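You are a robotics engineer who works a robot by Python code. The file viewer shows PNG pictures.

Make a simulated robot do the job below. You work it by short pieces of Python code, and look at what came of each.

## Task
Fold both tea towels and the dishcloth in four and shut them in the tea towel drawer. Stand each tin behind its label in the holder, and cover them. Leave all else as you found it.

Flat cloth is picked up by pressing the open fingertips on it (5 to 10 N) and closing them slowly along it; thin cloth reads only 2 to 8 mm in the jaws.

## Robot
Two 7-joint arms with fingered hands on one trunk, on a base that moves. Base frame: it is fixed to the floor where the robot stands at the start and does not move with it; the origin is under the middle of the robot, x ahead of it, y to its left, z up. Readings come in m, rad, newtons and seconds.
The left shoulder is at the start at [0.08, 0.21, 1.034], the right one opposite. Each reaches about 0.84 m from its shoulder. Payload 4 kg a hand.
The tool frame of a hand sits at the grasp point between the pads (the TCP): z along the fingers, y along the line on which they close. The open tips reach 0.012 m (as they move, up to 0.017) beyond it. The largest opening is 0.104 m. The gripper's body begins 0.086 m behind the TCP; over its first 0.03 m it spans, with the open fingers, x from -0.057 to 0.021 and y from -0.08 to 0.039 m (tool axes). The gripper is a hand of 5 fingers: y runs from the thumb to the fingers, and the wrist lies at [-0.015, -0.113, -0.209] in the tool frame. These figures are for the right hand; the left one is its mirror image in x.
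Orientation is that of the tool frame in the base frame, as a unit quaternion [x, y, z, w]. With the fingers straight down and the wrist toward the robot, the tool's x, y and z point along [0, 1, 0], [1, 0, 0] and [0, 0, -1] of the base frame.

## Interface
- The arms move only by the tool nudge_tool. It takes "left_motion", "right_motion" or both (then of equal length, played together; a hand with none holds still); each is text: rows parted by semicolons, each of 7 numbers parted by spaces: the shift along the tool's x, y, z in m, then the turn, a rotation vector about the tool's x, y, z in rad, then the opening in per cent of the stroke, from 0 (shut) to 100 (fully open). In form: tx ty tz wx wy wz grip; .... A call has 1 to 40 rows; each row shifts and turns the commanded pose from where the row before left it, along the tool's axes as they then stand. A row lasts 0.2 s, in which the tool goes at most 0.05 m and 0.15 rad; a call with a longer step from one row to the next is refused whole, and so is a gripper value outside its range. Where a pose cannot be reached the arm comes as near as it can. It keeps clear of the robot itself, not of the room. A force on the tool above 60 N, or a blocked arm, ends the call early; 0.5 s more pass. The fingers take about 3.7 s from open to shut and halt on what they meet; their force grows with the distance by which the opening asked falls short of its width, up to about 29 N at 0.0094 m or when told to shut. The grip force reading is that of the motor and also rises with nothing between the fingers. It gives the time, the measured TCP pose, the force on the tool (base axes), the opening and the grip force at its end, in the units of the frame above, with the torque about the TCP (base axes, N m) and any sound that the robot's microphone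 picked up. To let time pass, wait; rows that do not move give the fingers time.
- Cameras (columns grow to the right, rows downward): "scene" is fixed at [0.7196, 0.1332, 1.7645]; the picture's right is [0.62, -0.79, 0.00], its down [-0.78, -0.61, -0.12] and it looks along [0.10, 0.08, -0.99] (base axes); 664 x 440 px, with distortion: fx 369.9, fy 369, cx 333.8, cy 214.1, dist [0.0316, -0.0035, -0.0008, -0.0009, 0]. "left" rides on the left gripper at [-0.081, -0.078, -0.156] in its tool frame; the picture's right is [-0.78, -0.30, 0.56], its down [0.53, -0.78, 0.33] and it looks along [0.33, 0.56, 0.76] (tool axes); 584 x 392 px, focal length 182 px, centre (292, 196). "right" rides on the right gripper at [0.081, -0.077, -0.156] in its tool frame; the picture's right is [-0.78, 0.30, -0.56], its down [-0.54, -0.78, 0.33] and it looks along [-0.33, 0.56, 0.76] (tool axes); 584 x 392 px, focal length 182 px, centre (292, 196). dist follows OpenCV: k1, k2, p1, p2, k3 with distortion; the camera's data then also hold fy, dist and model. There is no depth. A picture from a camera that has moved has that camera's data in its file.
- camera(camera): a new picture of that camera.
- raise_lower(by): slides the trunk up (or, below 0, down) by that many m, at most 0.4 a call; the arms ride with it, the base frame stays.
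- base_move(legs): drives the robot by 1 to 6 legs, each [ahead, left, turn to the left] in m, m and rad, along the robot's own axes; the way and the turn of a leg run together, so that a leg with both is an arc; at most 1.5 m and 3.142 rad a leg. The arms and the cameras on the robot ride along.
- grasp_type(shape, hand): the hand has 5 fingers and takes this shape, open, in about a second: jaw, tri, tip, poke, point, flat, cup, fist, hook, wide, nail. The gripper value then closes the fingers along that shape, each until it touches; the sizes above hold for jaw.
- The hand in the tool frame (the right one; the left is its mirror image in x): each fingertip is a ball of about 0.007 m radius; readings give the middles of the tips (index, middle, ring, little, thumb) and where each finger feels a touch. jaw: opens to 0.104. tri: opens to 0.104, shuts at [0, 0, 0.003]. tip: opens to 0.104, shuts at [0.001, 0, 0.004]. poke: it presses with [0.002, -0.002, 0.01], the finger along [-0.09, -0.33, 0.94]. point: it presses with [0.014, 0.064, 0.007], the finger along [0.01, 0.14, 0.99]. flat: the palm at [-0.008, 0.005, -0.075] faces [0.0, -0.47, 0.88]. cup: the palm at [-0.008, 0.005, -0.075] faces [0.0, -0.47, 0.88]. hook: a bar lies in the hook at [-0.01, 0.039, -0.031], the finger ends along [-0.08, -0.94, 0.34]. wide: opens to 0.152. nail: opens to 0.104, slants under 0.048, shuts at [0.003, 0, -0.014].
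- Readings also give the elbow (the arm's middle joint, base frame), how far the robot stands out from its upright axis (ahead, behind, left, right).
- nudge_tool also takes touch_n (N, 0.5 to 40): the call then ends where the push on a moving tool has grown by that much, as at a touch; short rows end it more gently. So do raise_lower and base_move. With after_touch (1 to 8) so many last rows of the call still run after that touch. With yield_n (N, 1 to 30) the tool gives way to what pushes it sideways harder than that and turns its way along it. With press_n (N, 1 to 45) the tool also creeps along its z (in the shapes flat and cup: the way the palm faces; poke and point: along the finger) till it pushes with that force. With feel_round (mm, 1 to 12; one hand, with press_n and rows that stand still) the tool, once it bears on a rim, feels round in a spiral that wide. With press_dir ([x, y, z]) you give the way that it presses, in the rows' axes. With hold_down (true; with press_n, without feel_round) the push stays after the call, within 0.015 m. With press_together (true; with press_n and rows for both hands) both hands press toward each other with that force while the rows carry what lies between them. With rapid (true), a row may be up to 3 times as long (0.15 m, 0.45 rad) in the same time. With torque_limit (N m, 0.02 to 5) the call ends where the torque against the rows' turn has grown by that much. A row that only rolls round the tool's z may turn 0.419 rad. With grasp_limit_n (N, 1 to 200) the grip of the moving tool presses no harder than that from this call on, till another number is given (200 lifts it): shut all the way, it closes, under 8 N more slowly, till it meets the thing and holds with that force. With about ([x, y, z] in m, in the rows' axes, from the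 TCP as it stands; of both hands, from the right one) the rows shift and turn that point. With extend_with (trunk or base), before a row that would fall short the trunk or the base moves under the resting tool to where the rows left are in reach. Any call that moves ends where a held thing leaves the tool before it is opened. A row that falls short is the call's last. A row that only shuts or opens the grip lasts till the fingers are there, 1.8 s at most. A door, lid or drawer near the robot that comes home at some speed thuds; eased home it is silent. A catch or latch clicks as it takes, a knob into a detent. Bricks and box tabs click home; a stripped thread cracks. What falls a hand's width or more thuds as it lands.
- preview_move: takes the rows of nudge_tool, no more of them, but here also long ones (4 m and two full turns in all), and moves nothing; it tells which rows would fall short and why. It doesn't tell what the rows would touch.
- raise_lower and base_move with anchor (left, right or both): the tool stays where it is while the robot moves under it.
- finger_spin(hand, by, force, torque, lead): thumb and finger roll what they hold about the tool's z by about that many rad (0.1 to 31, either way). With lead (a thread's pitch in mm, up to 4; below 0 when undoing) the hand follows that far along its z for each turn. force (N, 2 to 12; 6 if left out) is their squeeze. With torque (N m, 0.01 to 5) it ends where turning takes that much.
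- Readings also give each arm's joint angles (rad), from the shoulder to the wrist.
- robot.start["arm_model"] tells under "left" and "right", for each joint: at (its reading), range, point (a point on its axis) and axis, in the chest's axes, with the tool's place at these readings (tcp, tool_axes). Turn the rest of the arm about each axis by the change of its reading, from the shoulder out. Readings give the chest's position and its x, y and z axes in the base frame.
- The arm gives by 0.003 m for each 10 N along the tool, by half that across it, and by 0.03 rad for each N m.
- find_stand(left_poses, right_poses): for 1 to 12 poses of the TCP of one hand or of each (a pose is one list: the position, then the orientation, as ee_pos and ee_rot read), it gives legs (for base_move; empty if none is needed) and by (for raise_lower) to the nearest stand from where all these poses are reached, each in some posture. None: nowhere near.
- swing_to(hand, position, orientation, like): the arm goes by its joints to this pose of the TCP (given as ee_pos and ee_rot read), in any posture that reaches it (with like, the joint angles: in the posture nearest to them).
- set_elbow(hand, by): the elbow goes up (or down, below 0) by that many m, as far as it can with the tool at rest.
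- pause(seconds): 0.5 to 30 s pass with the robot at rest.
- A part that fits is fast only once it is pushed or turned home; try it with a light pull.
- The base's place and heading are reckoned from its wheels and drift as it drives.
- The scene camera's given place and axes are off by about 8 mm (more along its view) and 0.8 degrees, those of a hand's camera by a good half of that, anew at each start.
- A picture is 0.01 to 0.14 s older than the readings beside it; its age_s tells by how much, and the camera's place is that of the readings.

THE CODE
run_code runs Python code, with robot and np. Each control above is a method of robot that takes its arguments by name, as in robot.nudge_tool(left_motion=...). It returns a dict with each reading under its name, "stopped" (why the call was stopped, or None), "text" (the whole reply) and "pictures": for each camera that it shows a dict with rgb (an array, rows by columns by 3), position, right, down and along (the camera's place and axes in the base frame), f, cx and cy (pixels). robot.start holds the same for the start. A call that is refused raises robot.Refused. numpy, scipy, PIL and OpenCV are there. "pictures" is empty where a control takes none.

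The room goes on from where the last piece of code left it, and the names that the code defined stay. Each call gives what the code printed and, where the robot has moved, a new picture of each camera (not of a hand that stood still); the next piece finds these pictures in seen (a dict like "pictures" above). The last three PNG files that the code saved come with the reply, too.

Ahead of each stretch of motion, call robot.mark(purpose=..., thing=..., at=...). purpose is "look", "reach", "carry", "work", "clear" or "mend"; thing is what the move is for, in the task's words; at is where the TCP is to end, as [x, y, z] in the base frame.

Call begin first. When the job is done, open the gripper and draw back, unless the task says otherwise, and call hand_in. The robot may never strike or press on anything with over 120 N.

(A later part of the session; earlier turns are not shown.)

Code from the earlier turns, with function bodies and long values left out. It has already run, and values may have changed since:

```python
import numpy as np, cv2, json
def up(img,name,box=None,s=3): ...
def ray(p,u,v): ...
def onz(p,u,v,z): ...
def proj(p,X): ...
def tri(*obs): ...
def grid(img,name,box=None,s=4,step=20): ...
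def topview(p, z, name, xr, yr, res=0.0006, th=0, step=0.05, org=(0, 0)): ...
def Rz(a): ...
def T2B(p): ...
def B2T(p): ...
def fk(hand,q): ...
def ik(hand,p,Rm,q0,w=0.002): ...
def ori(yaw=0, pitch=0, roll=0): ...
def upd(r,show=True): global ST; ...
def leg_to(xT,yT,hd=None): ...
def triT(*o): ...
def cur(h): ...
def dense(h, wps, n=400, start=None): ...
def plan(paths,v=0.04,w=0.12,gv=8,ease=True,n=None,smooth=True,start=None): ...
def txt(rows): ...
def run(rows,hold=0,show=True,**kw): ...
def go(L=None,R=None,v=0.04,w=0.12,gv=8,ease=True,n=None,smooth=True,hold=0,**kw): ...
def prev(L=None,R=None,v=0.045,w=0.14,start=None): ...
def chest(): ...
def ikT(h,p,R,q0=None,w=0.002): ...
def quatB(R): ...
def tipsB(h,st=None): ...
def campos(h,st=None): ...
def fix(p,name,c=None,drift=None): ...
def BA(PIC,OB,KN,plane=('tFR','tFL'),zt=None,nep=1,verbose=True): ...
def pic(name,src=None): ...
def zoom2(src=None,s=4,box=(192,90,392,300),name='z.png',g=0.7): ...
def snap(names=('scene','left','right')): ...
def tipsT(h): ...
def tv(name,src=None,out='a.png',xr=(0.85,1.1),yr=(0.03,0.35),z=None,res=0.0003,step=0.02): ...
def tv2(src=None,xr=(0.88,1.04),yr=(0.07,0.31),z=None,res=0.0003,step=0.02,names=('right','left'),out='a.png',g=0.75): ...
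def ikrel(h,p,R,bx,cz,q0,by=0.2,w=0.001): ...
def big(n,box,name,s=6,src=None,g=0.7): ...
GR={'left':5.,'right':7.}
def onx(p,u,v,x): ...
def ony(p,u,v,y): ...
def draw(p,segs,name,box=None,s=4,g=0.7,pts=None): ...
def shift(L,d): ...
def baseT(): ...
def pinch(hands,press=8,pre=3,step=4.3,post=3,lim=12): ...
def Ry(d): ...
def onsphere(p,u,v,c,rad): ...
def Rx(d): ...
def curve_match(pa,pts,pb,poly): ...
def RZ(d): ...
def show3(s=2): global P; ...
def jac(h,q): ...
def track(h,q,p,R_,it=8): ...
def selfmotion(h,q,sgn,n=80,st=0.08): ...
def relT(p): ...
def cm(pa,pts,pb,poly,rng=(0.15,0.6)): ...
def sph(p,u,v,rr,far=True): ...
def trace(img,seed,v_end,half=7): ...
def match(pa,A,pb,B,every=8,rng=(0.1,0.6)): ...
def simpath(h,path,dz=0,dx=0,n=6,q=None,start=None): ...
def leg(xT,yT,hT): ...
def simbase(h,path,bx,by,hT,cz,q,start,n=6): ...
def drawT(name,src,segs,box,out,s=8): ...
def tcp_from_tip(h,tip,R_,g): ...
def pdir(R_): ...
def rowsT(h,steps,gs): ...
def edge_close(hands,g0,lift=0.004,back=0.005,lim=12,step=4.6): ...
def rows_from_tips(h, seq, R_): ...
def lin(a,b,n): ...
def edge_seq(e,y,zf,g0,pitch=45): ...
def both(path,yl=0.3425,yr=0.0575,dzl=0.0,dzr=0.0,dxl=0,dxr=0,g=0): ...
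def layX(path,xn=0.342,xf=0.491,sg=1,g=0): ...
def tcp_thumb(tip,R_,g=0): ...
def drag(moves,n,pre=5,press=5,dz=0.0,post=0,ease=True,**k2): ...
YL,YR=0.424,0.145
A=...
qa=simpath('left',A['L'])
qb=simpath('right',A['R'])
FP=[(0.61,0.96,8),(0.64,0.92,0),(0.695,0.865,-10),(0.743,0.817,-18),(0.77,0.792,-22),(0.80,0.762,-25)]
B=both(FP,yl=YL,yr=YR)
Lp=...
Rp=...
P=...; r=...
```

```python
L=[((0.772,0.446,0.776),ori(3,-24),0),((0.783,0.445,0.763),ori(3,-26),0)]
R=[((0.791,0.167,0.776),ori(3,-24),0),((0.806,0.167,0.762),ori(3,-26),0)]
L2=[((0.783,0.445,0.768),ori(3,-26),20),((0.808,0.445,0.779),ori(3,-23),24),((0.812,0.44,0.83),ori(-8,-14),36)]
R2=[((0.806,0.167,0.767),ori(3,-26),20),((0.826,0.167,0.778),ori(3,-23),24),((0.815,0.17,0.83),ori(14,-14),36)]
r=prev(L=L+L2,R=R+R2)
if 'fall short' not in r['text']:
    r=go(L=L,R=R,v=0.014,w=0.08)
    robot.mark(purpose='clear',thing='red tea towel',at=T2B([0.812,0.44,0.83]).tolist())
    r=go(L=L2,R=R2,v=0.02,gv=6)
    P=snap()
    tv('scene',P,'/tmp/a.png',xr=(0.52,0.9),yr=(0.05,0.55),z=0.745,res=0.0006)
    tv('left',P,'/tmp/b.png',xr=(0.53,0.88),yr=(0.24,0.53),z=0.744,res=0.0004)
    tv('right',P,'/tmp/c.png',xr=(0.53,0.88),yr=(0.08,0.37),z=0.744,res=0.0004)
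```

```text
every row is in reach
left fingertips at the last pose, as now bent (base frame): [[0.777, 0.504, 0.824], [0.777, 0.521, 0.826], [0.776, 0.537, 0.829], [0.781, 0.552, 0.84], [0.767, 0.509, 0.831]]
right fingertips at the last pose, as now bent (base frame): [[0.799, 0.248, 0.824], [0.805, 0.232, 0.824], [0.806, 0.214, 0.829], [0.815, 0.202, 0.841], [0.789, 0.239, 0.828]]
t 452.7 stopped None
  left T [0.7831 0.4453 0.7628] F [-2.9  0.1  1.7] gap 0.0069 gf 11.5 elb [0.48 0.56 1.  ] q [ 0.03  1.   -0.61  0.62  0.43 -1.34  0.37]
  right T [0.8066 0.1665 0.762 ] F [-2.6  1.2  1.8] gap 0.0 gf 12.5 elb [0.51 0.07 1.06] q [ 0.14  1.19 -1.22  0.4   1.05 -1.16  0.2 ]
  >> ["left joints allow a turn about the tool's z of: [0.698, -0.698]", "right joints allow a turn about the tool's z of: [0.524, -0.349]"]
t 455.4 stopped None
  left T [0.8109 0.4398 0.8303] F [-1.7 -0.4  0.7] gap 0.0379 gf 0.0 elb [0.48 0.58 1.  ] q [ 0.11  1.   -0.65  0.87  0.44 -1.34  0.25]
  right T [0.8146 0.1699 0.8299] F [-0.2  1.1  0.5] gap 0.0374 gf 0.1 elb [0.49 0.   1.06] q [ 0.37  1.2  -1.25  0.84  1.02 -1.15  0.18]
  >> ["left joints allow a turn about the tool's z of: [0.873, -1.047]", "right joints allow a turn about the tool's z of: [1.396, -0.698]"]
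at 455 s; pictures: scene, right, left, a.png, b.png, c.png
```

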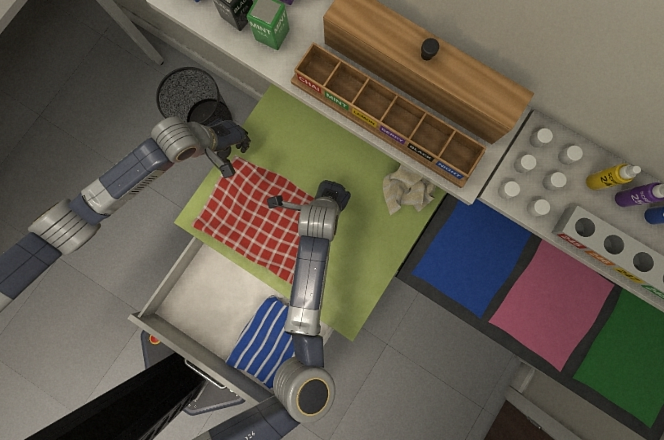

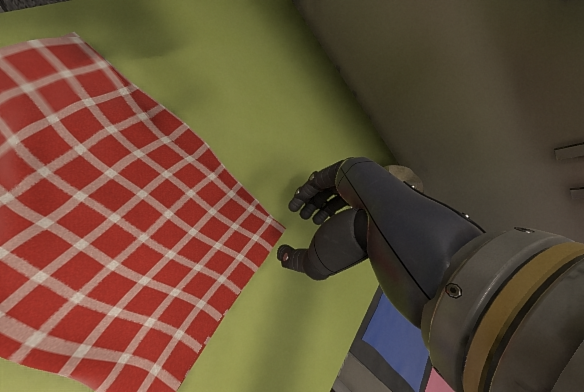

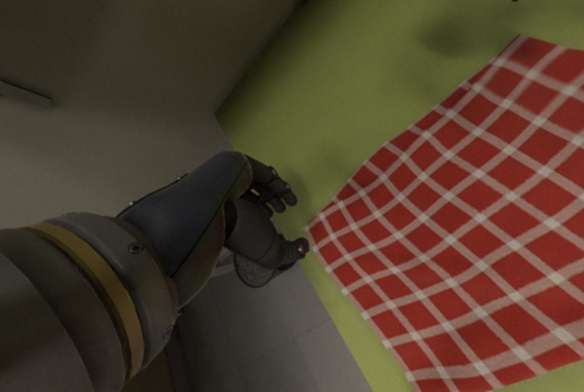

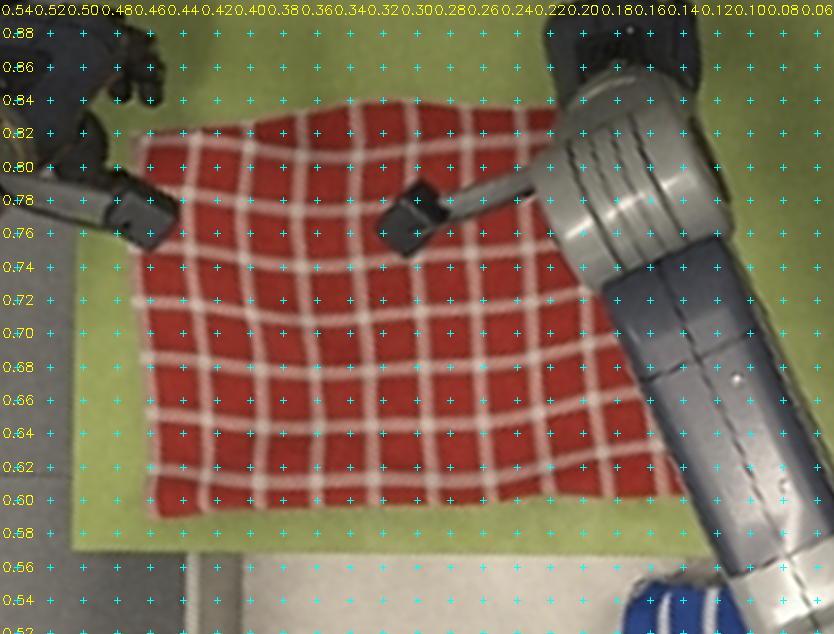

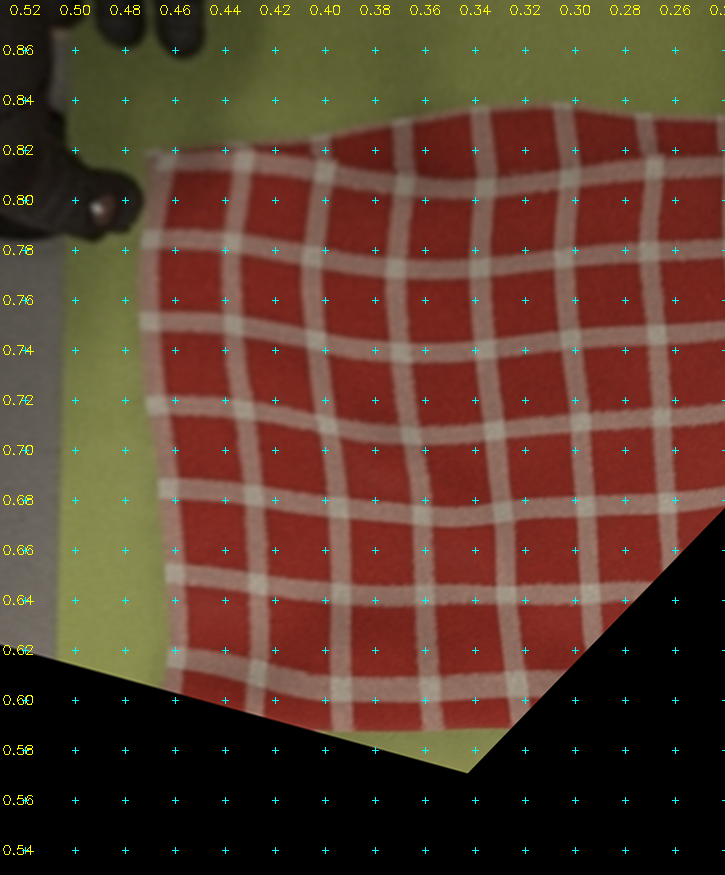

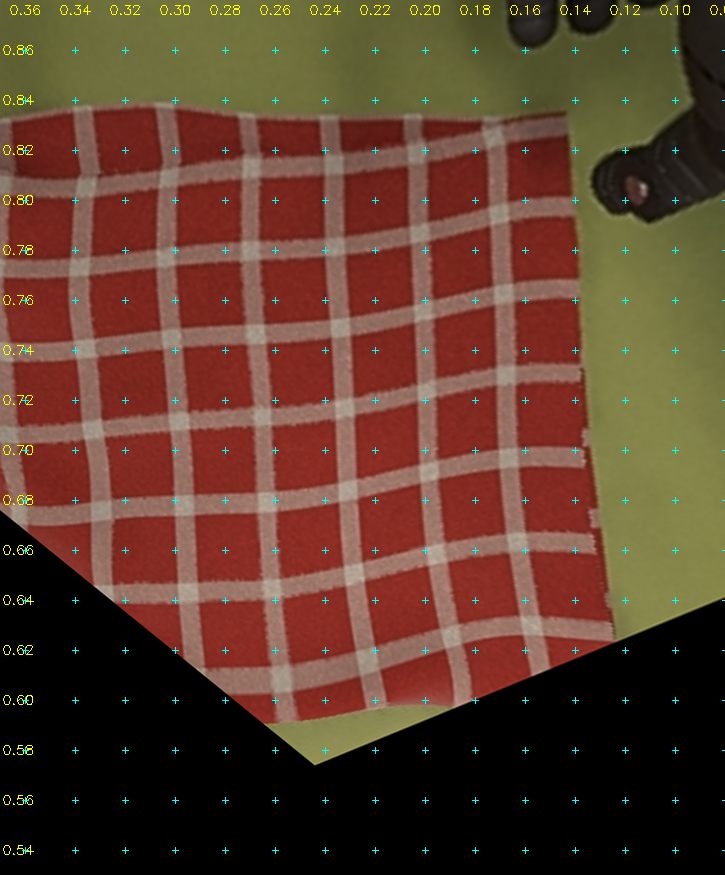

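```python
RF=ori(-86,1);RN=ori(94,1)
Lp=[((0.795,0.385,0.845),ori(-42,-9),50),((0.776,0.305,0.805),RF,64),((0.776,0.304,0.7575),RF,64)]
Rp=[((0.70,0.20,0.85),ori(50,-9),52),((0.627,0.292,0.805),RN,66),((0.627,0.293,0.758),RN,66)]
r=prev(L=Lp,R=Rp);print(np.round(simpath('left',Lp),2),np.round(simpath('right',Rp),2))
if 'fall short' not in r['text']:
    robot.mark(purpose='reach',thing='red tea towel: middle line',at=T2B([0.776,0.304,0.754]).tolist())
    r=go(L=Lp,R=Rp,v=0.03)
    r=upd(robot.nudge_tool(left_motion="; ".join(["0 0 0 0 0 0 64"]*6),right_motion="; ".join(["0 0 0 0 0 0 66"]*6),press_n=9,hold_down=True))
    print(tipsT('left'),tipsT('right'),r.get('left_touch'),r.get('right_touch'))
```

```text
every row is in reach
left fingertips at the last pose, as now bent (base frame): [[0.744, 0.345, 0.755], [0.761, 0.347, 0.755], [0.777, 0.348, 0.759], [0.793, 0.35, 0.771], [0.742, 0.398, 0.755]]
right fingertips at the last pose, as now bent (base frame): [[0.589, 0.372, 0.754], [0.606, 0.375, 0.754], [0.623, 0.377, 0.757], [0.637, 0.381, 0.77], [0.604, 0.322, 0.754]]
[[ 0.11  1.   -0.65  0.86  0.44 -1.34  0.25]
 [ 0.1   0.99 -0.66  0.91  0.7  -1.29 -0.32]
 [-0.08  1.09 -0.57  0.46  1.14 -1.26 -1.3 ]
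 [-0.14  1.1  -0.54  0.25  1.18 -1.16 -1.45]] [[ 0.36  1.2  -1.25  0.83  1.02 -1.15  0.18]
 [ 0.68  1.07 -1.33  1.41  1.15 -1.23 -0.26]
 [ 0.58  0.94 -1.38  1.36  1.47 -1.22 -1.04]
 [ 0.57  0.87 -1.41  1.26  1.45 -1.16 -1.14]]
t 459.0 stopped None
  left T [0.7772 0.3031 0.7575] F [-0.9  0.7 -0.2] gap 0.0646 gf 0.1 elb [0.5  0.51 1.02] q [-0.16  1.11 -0.5   0.24  1.14 -1.16 -1.46]
  right T [0.6273 0.2936 0.758 ] F [0.2 1.3 1. ] gap 0.0666 gf 0.1 elb [ 0.42 -0.02  0.98] q [ 0.57  0.87 -1.4   1.26  1.45 -1.16 -1.14]
  >> ["left joints allow a turn about the tool's z of: [0.0, -1.92]", "right joints allow a turn about the tool's z of: [2.967, -2.094]"]
t 460.7 stopped None
  left T [0.7774 0.3024 0.7529] F [-1.2  2.   9.5] gap 0.0679 gf 0.0 elb [0.5  0.51 1.03] q [-0.18  1.13 -0.49  0.17  1.15 -1.14 -1.49]
  right T [0.627  0.2941 0.7527] F [-0.8  0.8  8.9] gap 0.0666 gf 0.2 elb [ 0.42 -0.01  0.98] q [ 0.56  0.86 -1.4   1.24  1.44 -1.15 -1.15]
[[0.774  0.2624 0.7496]
 [0.7901 0.263  0.7485]
 [0.8083 0.2643 0.7528]
 [0.8236 0.2634 0.7656]
 [0.7747 0.3443 0.749 ]] [[0.6182 0.3352 0.75  ]
 [0.6349 0.3355 0.7494]
 [0.6522 0.3382 0.7523]
 [0.6656 0.3367 0.7655]
 [0.6306 0.2522 0.7499]] None None
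at 461 s; pictures: scene, right, left
```

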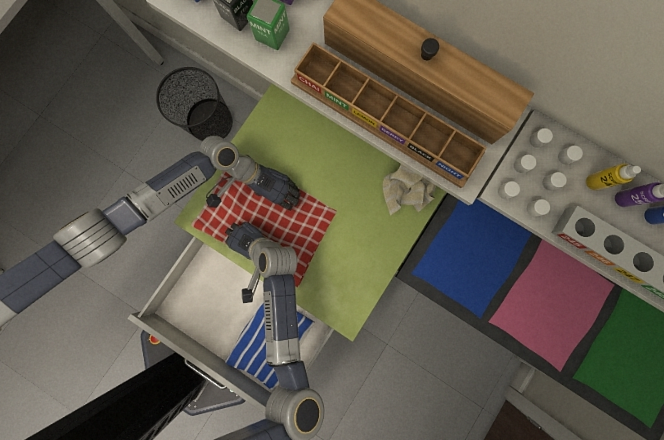

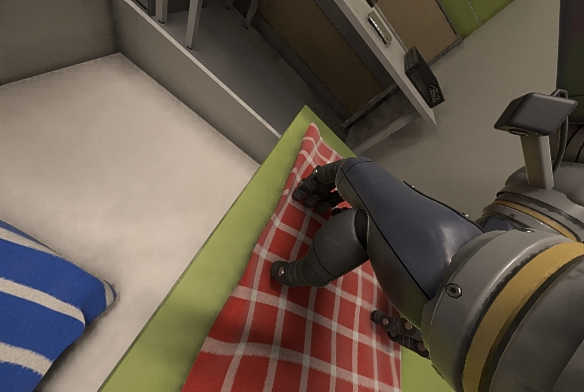

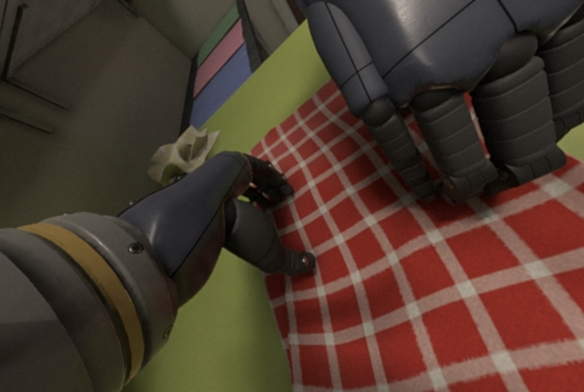

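```python
GR['left']=64;GR['right']=66
robot.mark(purpose='work',thing='red tea towel: pinch the middle line',at=T2B([0.777,0.303,0.753]).tolist())
r=pinch(['left','right'],press=9,pre=1,step=3.6,post=3,lim=12)
P=snap()
tv('scene',P,'/tmp/a.png',xr=(0.52,0.9),yr=(0.05,0.55),z=0.745,res=0.0006)
big('left',(200,40,584,392),'/tmp/b.png',s=3,src=P)
big('right',(170,110,420,392),'/tmp/c.png',s=3,src=P)
```

```text
t 468.8 stopped None
  left T [0.7776 0.3031 0.7519] F [-3.   1.8  7.7] gap 0.0158 gf 11.7 elb [0.5  0.5  1.03] q [-0.18  1.13 -0.48  0.16  1.16 -1.14 -1.51]
  right T [0.6277 0.2943 0.7518] F [2.  3.4 8.8] gap 0.0144 gf 12.4 elb [ 0.42 -0.01  0.97] q [ 0.56  0.85 -1.4   1.24  1.44 -1.15 -1.16]
  >> ["left joints allow a turn about the tool's z of: [0.0, -1.92]", "right joints allow a turn about the tool's z of: [3.142, -2.094]"]
    left [-0.0048, 0.0118, 0.0032] [0.0112, 0.0139, 0.0031] [-0.0013, -0.0073, 0.0008] None
    right [0.0062, 0.0113, 0.003] [-0.0113, 0.0133, 0.0032] [-0.0003, -0.005, -0.0005] None
at 469 s; pictures: scene, right, left, a.png, b.png, c.png
```

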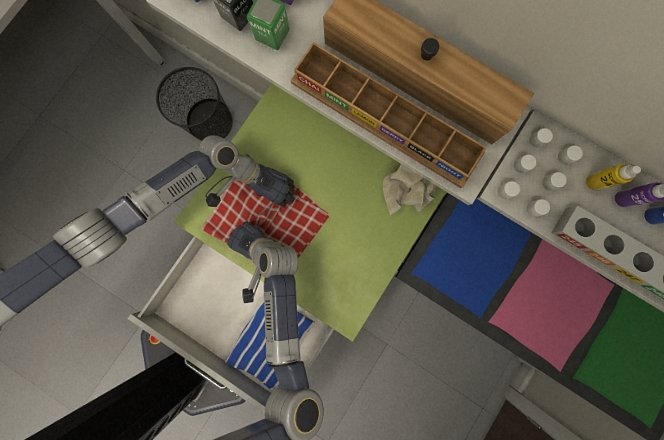

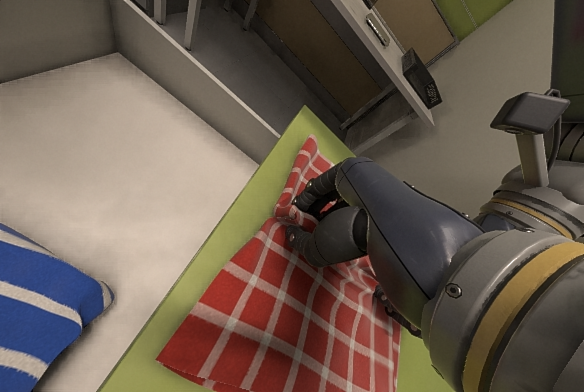

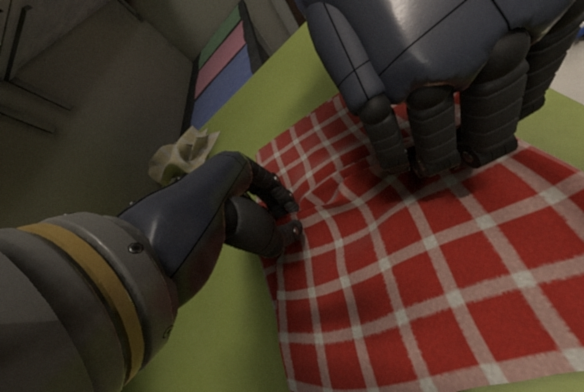

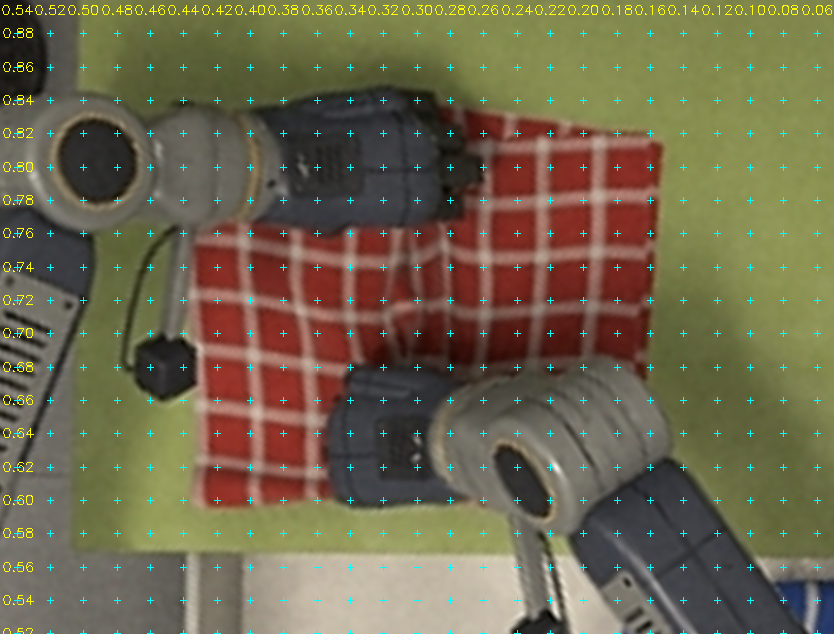

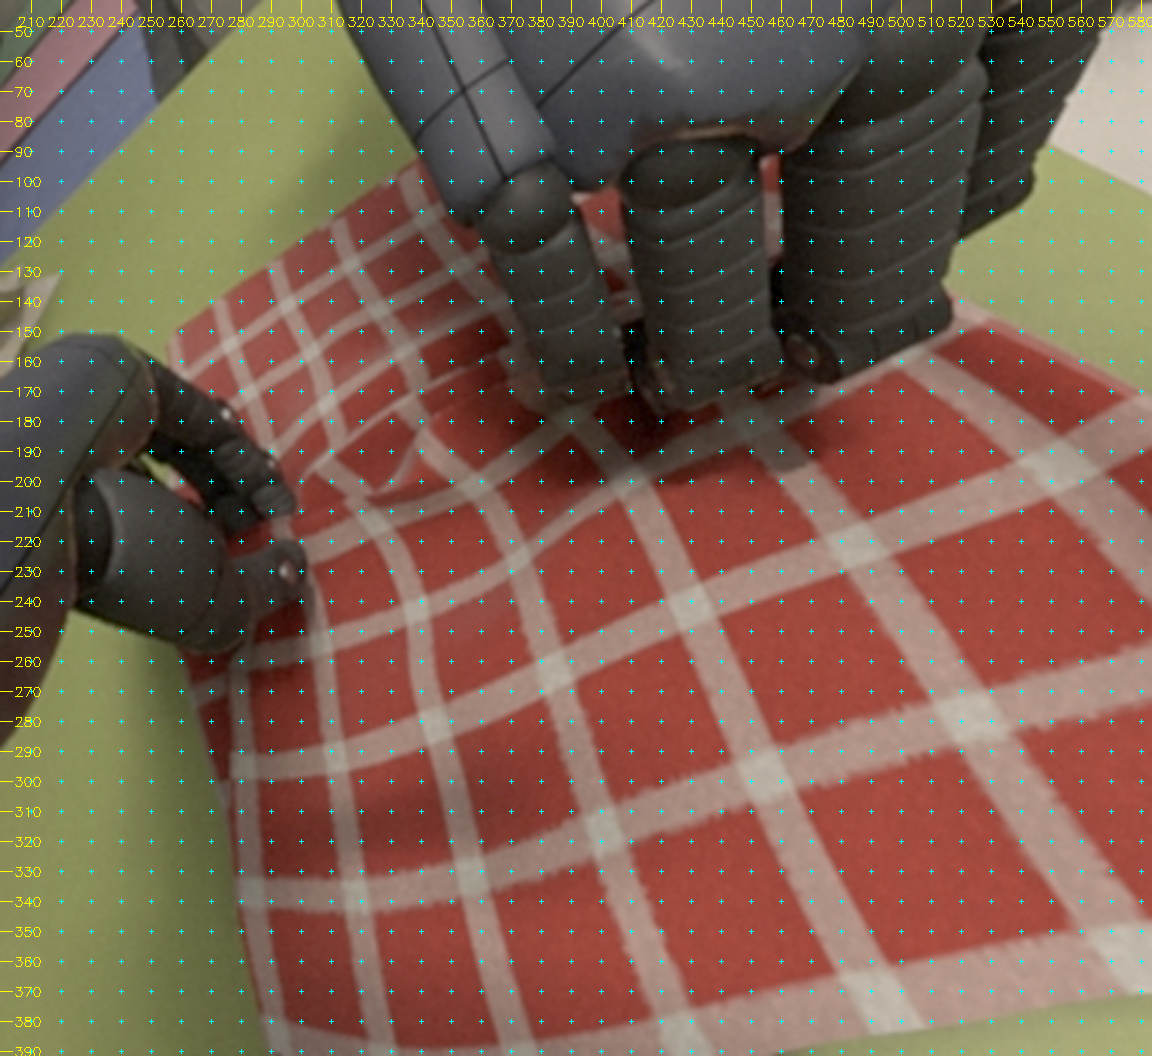

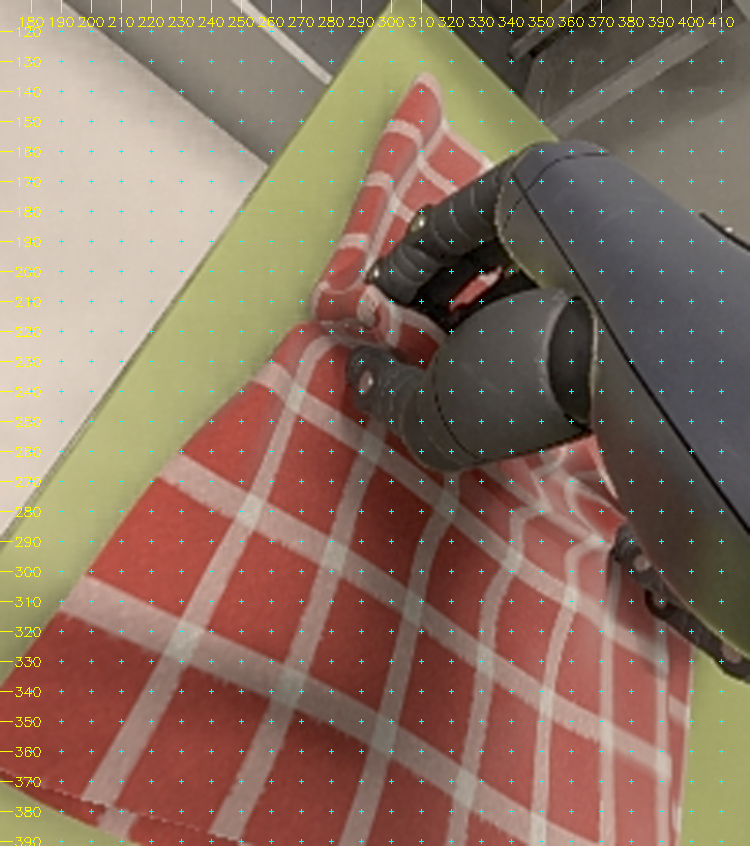

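```python
robot.mark(purpose='carry',thing='red tea towel: second fold',at=T2B([0.776,0.303,0.805]).tolist())
r=go(L=[((0.776,0.303,0.805),RF,0)],R=[((0.627,0.294,0.805),RN,0)],v=0.009,hold=1)
P=snap()
tv('scene',P,'/tmp/a.png',xr=(0.52,0.9),yr=(0.05,0.55),z=0.745,res=0.0006)
big('left',(200,40,584,392),'/tmp/b.png',s=3,src=P)
big('right',(170,110,420,392),'/tmp/c.png',s=3,src=P)
```

```text
t 471.2 stopped None
  left T [0.7754 0.3029 0.8005] F [-0.6  0.7  0.2] gap 0.0081 gf 12.4 elb [0.5  0.53 1.02] q [-0.1   1.08 -0.52  0.45  1.09 -1.26 -1.31]
  right T [0.6268 0.2928 0.8009] F [-0.8  1.8 -3.3] gap 0.0143 gf 12.5 elb [ 0.42 -0.02  0.99] q [ 0.58  0.92 -1.36  1.35  1.45 -1.23 -1.05]
  >> ["left joints allow a turn about the tool's z of: [0.175, -1.92]", "right joints allow a turn about the tool's z of: [2.618, -2.094]"]
at 471 s; pictures: scene, right, left, a.png, b.png, c.png
```

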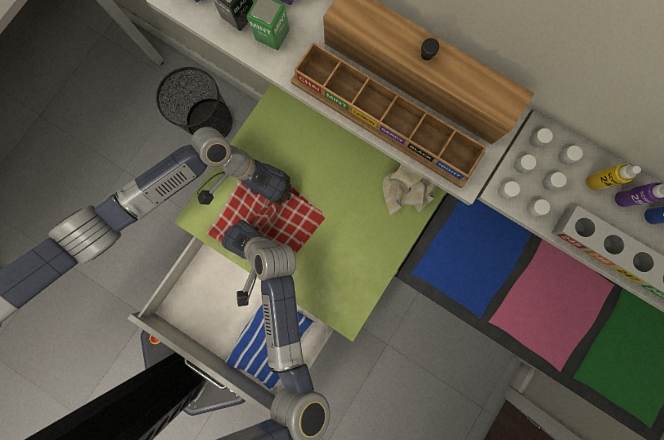

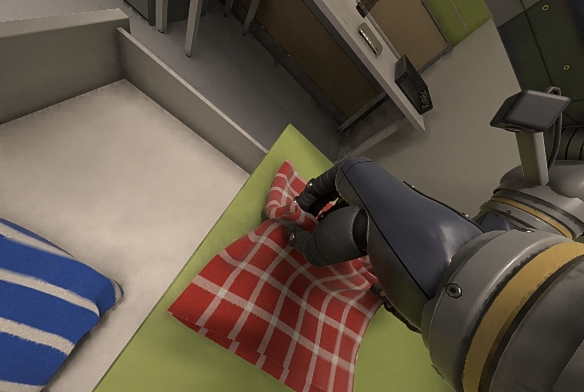

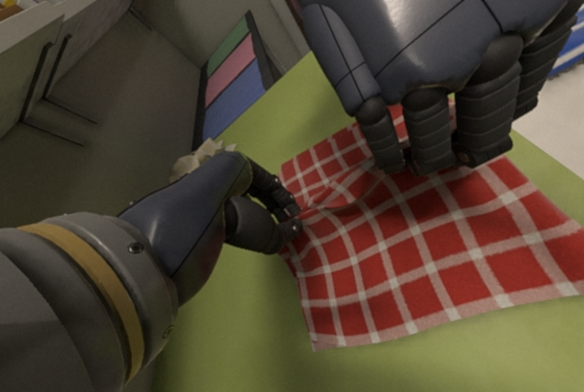

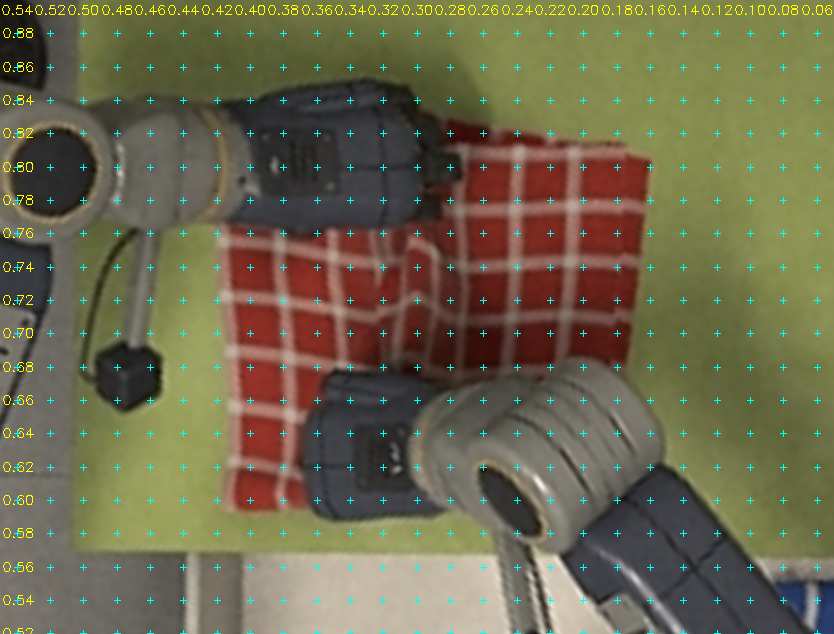

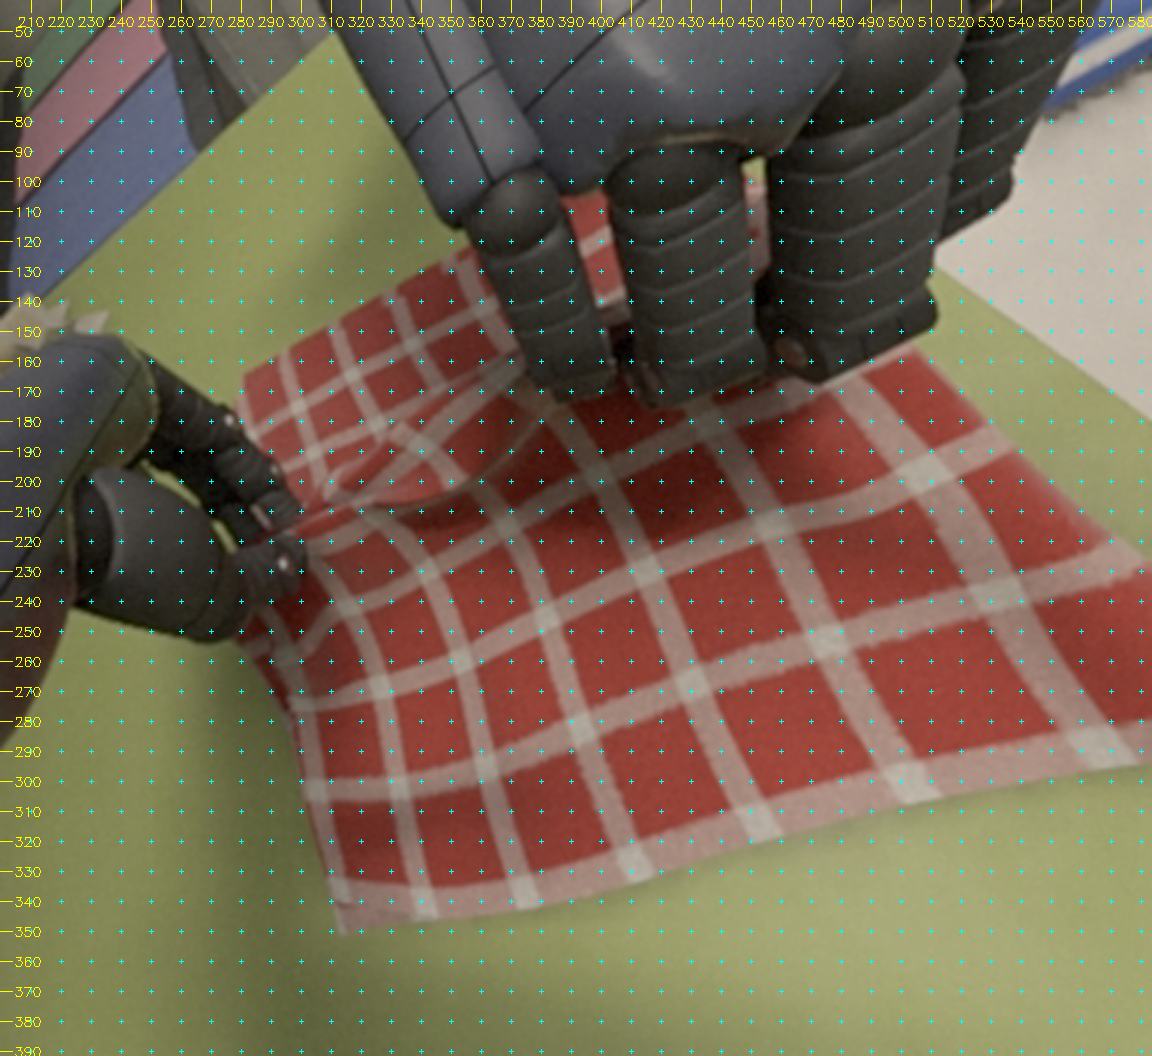

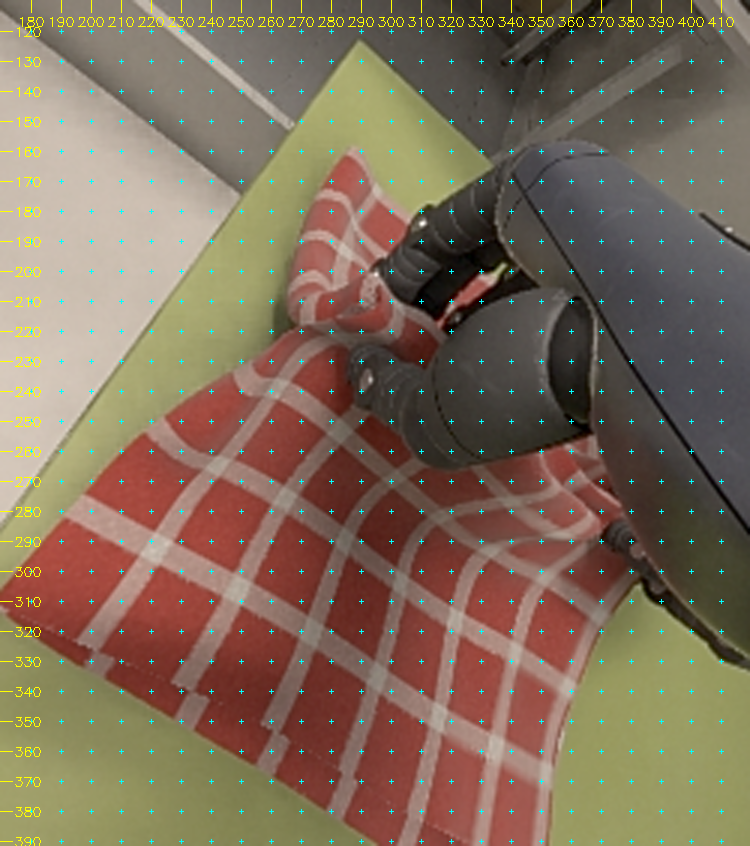

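```python
Lp=[((0.768,0.303,0.865),RF,0),((0.755,0.302,0.915),ori(-88,1),0)]
Rp=[((0.619,0.295,0.865),RN,0),((0.605,0.297,0.915),ori(92,1),0)]
r=go(L=Lp,R=Rp,v=0.015,hold=1)
P=snap()
big('left',(200,40,584,392),'/tmp/b.png',s=3,src=P)
big('right',(170,110,420,392),'/tmp/c.png',s=3,src=P)
```

```text
t 473.7 stopped None
  left T [0.7552 0.3018 0.9149] F [-0.8  0.6  0.4] gap 0.0081 gf 12.4 elb [0.51 0.54 1.03] q [-0.04  1.13 -0.51  0.79  1.06 -1.52 -1.05]
  right T [0.605  0.2976 0.9151] F [-0.3  2.1 -1.1] gap 0.0143 gf 12.0 elb [ 0.44 -0.04  1.03] q [ 0.6   1.09 -1.26  1.6   1.53 -1.37 -0.75]
  >> ["left joints allow a turn about the tool's z of: [0.524, -1.92]", "right joints allow a turn about the tool's z of: [3.316, -2.094]"]
at 474 s; pictures: scene, right, left, b.png, c.png
```

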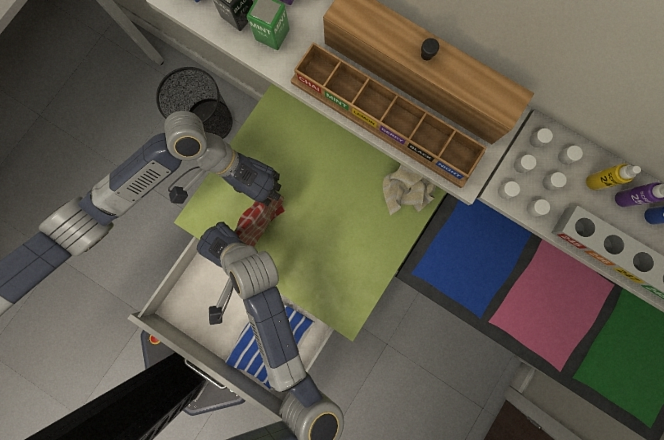

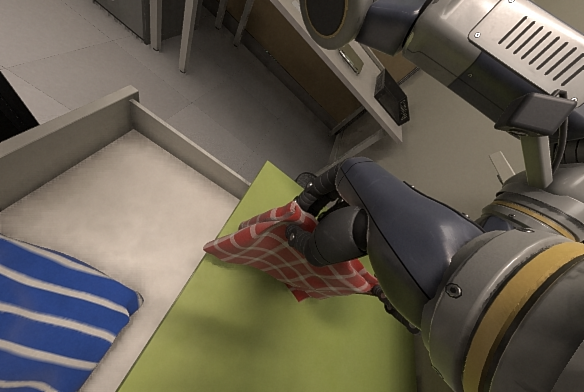

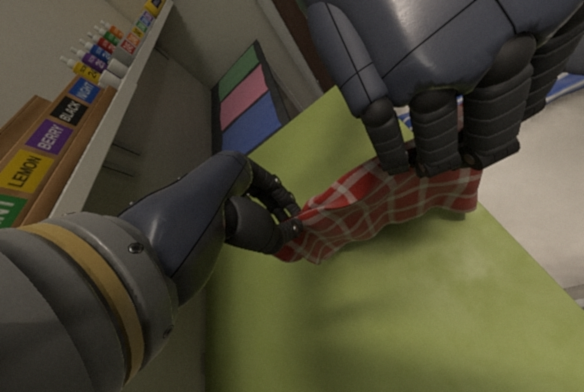

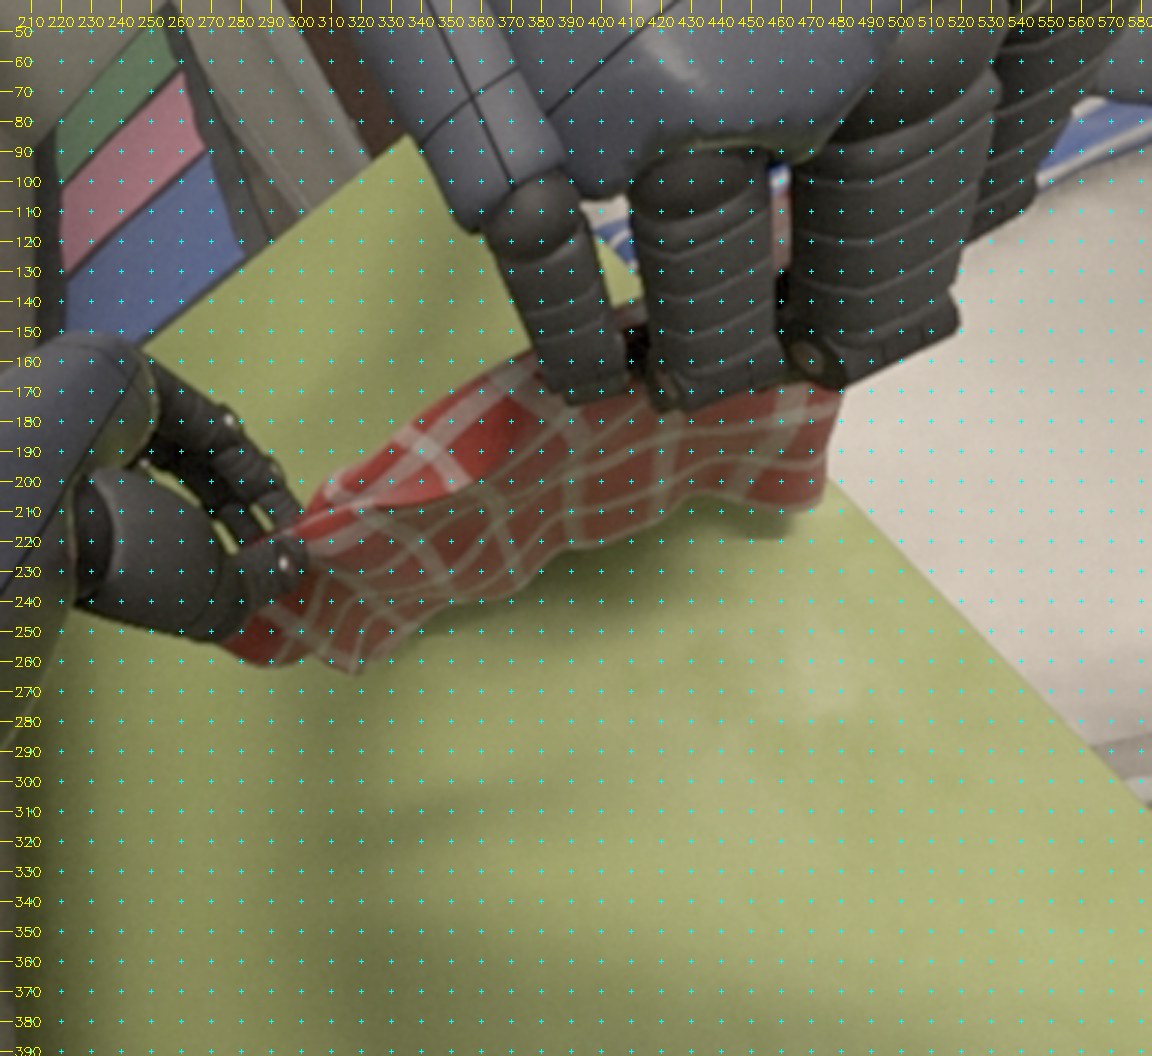

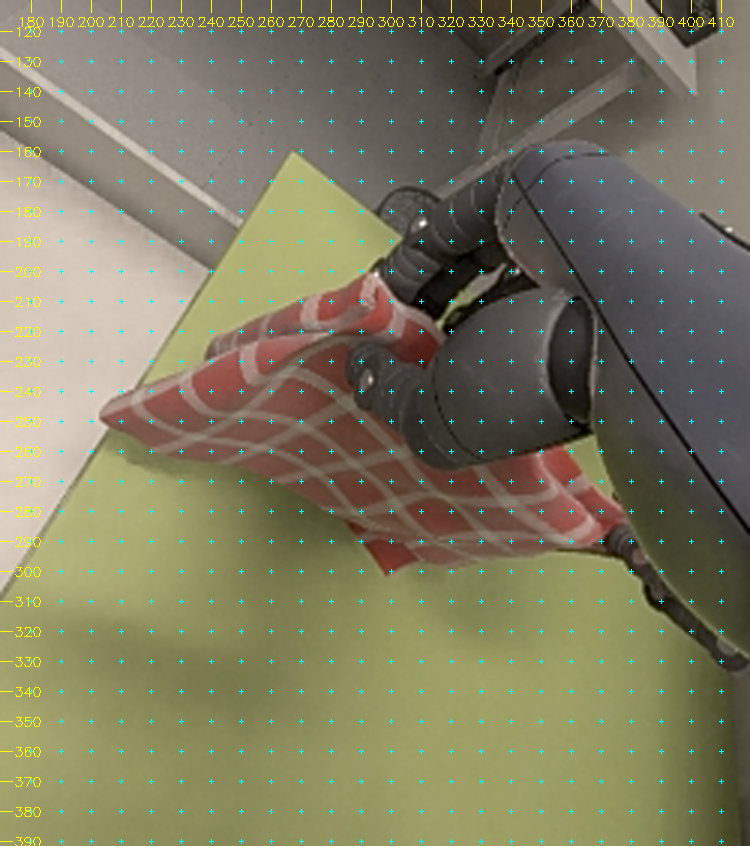

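```python
big('scene',(195,150,315,260),'/tmp/a.png',s=8,src=P)
pl,pr,ps=pic('left',P),pic('right',P),pic('scene',P)
for nm,p,uv in [('L far',pl,(318,264)),('L far2',pl,(290,262)),('L near',pl,(474,205)),('R far',pr,(298,301)),('R near',pr,(203,249)),('R near2',pr,(240,228)),('R e',pr,(313,298)),('R e2',pr,(330,295))]:
    print(nm,[np.round(B2T(onz(p,*uv,z)),3).tolist() for z in (0.742,0.76,0.78,0.82)])
segs=[((0.57,0.30,0.915),(0.815,0.304,0.915)),((0.815,0.304,0.915),(0.815,0.304,0.765)),((0.815,0.304,0.765),(0.57,0.30,0.765)),((0.57,0.30,0.765),(0.57,0.30,0.915))]
drawT('left',P,segs,(200,120,520,330),'/tmp/b.png',s=3)
drawT('right',P,segs,(170,160,440,360),'/tmp/c.png',s=4)
```

```text
L far [[0.819, 0.316, 0.742], [0.811, 0.32, 0.76], [0.802, 0.324, 0.78], [0.784, 0.332, 0.82]]
L far2 [[0.877, 0.291, 0.742], [0.866, 0.296, 0.76], [0.854, 0.302, 0.78], [0.829, 0.313, 0.82]]
L near [[0.572, 0.326, 0.742], [0.578, 0.329, 0.76], [0.584, 0.333, 0.78], [0.596, 0.34, 0.82]]
R far [[0.756, 0.269, 0.742], [0.743, 0.266, 0.76], [0.729, 0.262, 0.78], [0.701, 0.256, 0.82]]
R near [[0.555, 0.274, 0.742], [0.553, 0.271, 0.76], [0.551, 0.267, 0.78], [0.548, 0.26, 0.82]]
R near2 [[0.59, 0.334, 0.742], [0.586, 0.328, 0.76], [0.582, 0.32, 0.78], [0.575, 0.305, 0.82]]
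R e [[0.789, 0.286, 0.742], [0.775, 0.282, 0.76], [0.759, 0.278, 0.78], [0.726, 0.269, 0.82]]
R e2 [[0.833, 0.307, 0.742], [0.816, 0.302, 0.76], [0.797, 0.297, 0.78], [0.759, 0.285, 0.82]]
at 474 s; pictures: a.png, b.png, c.png
```

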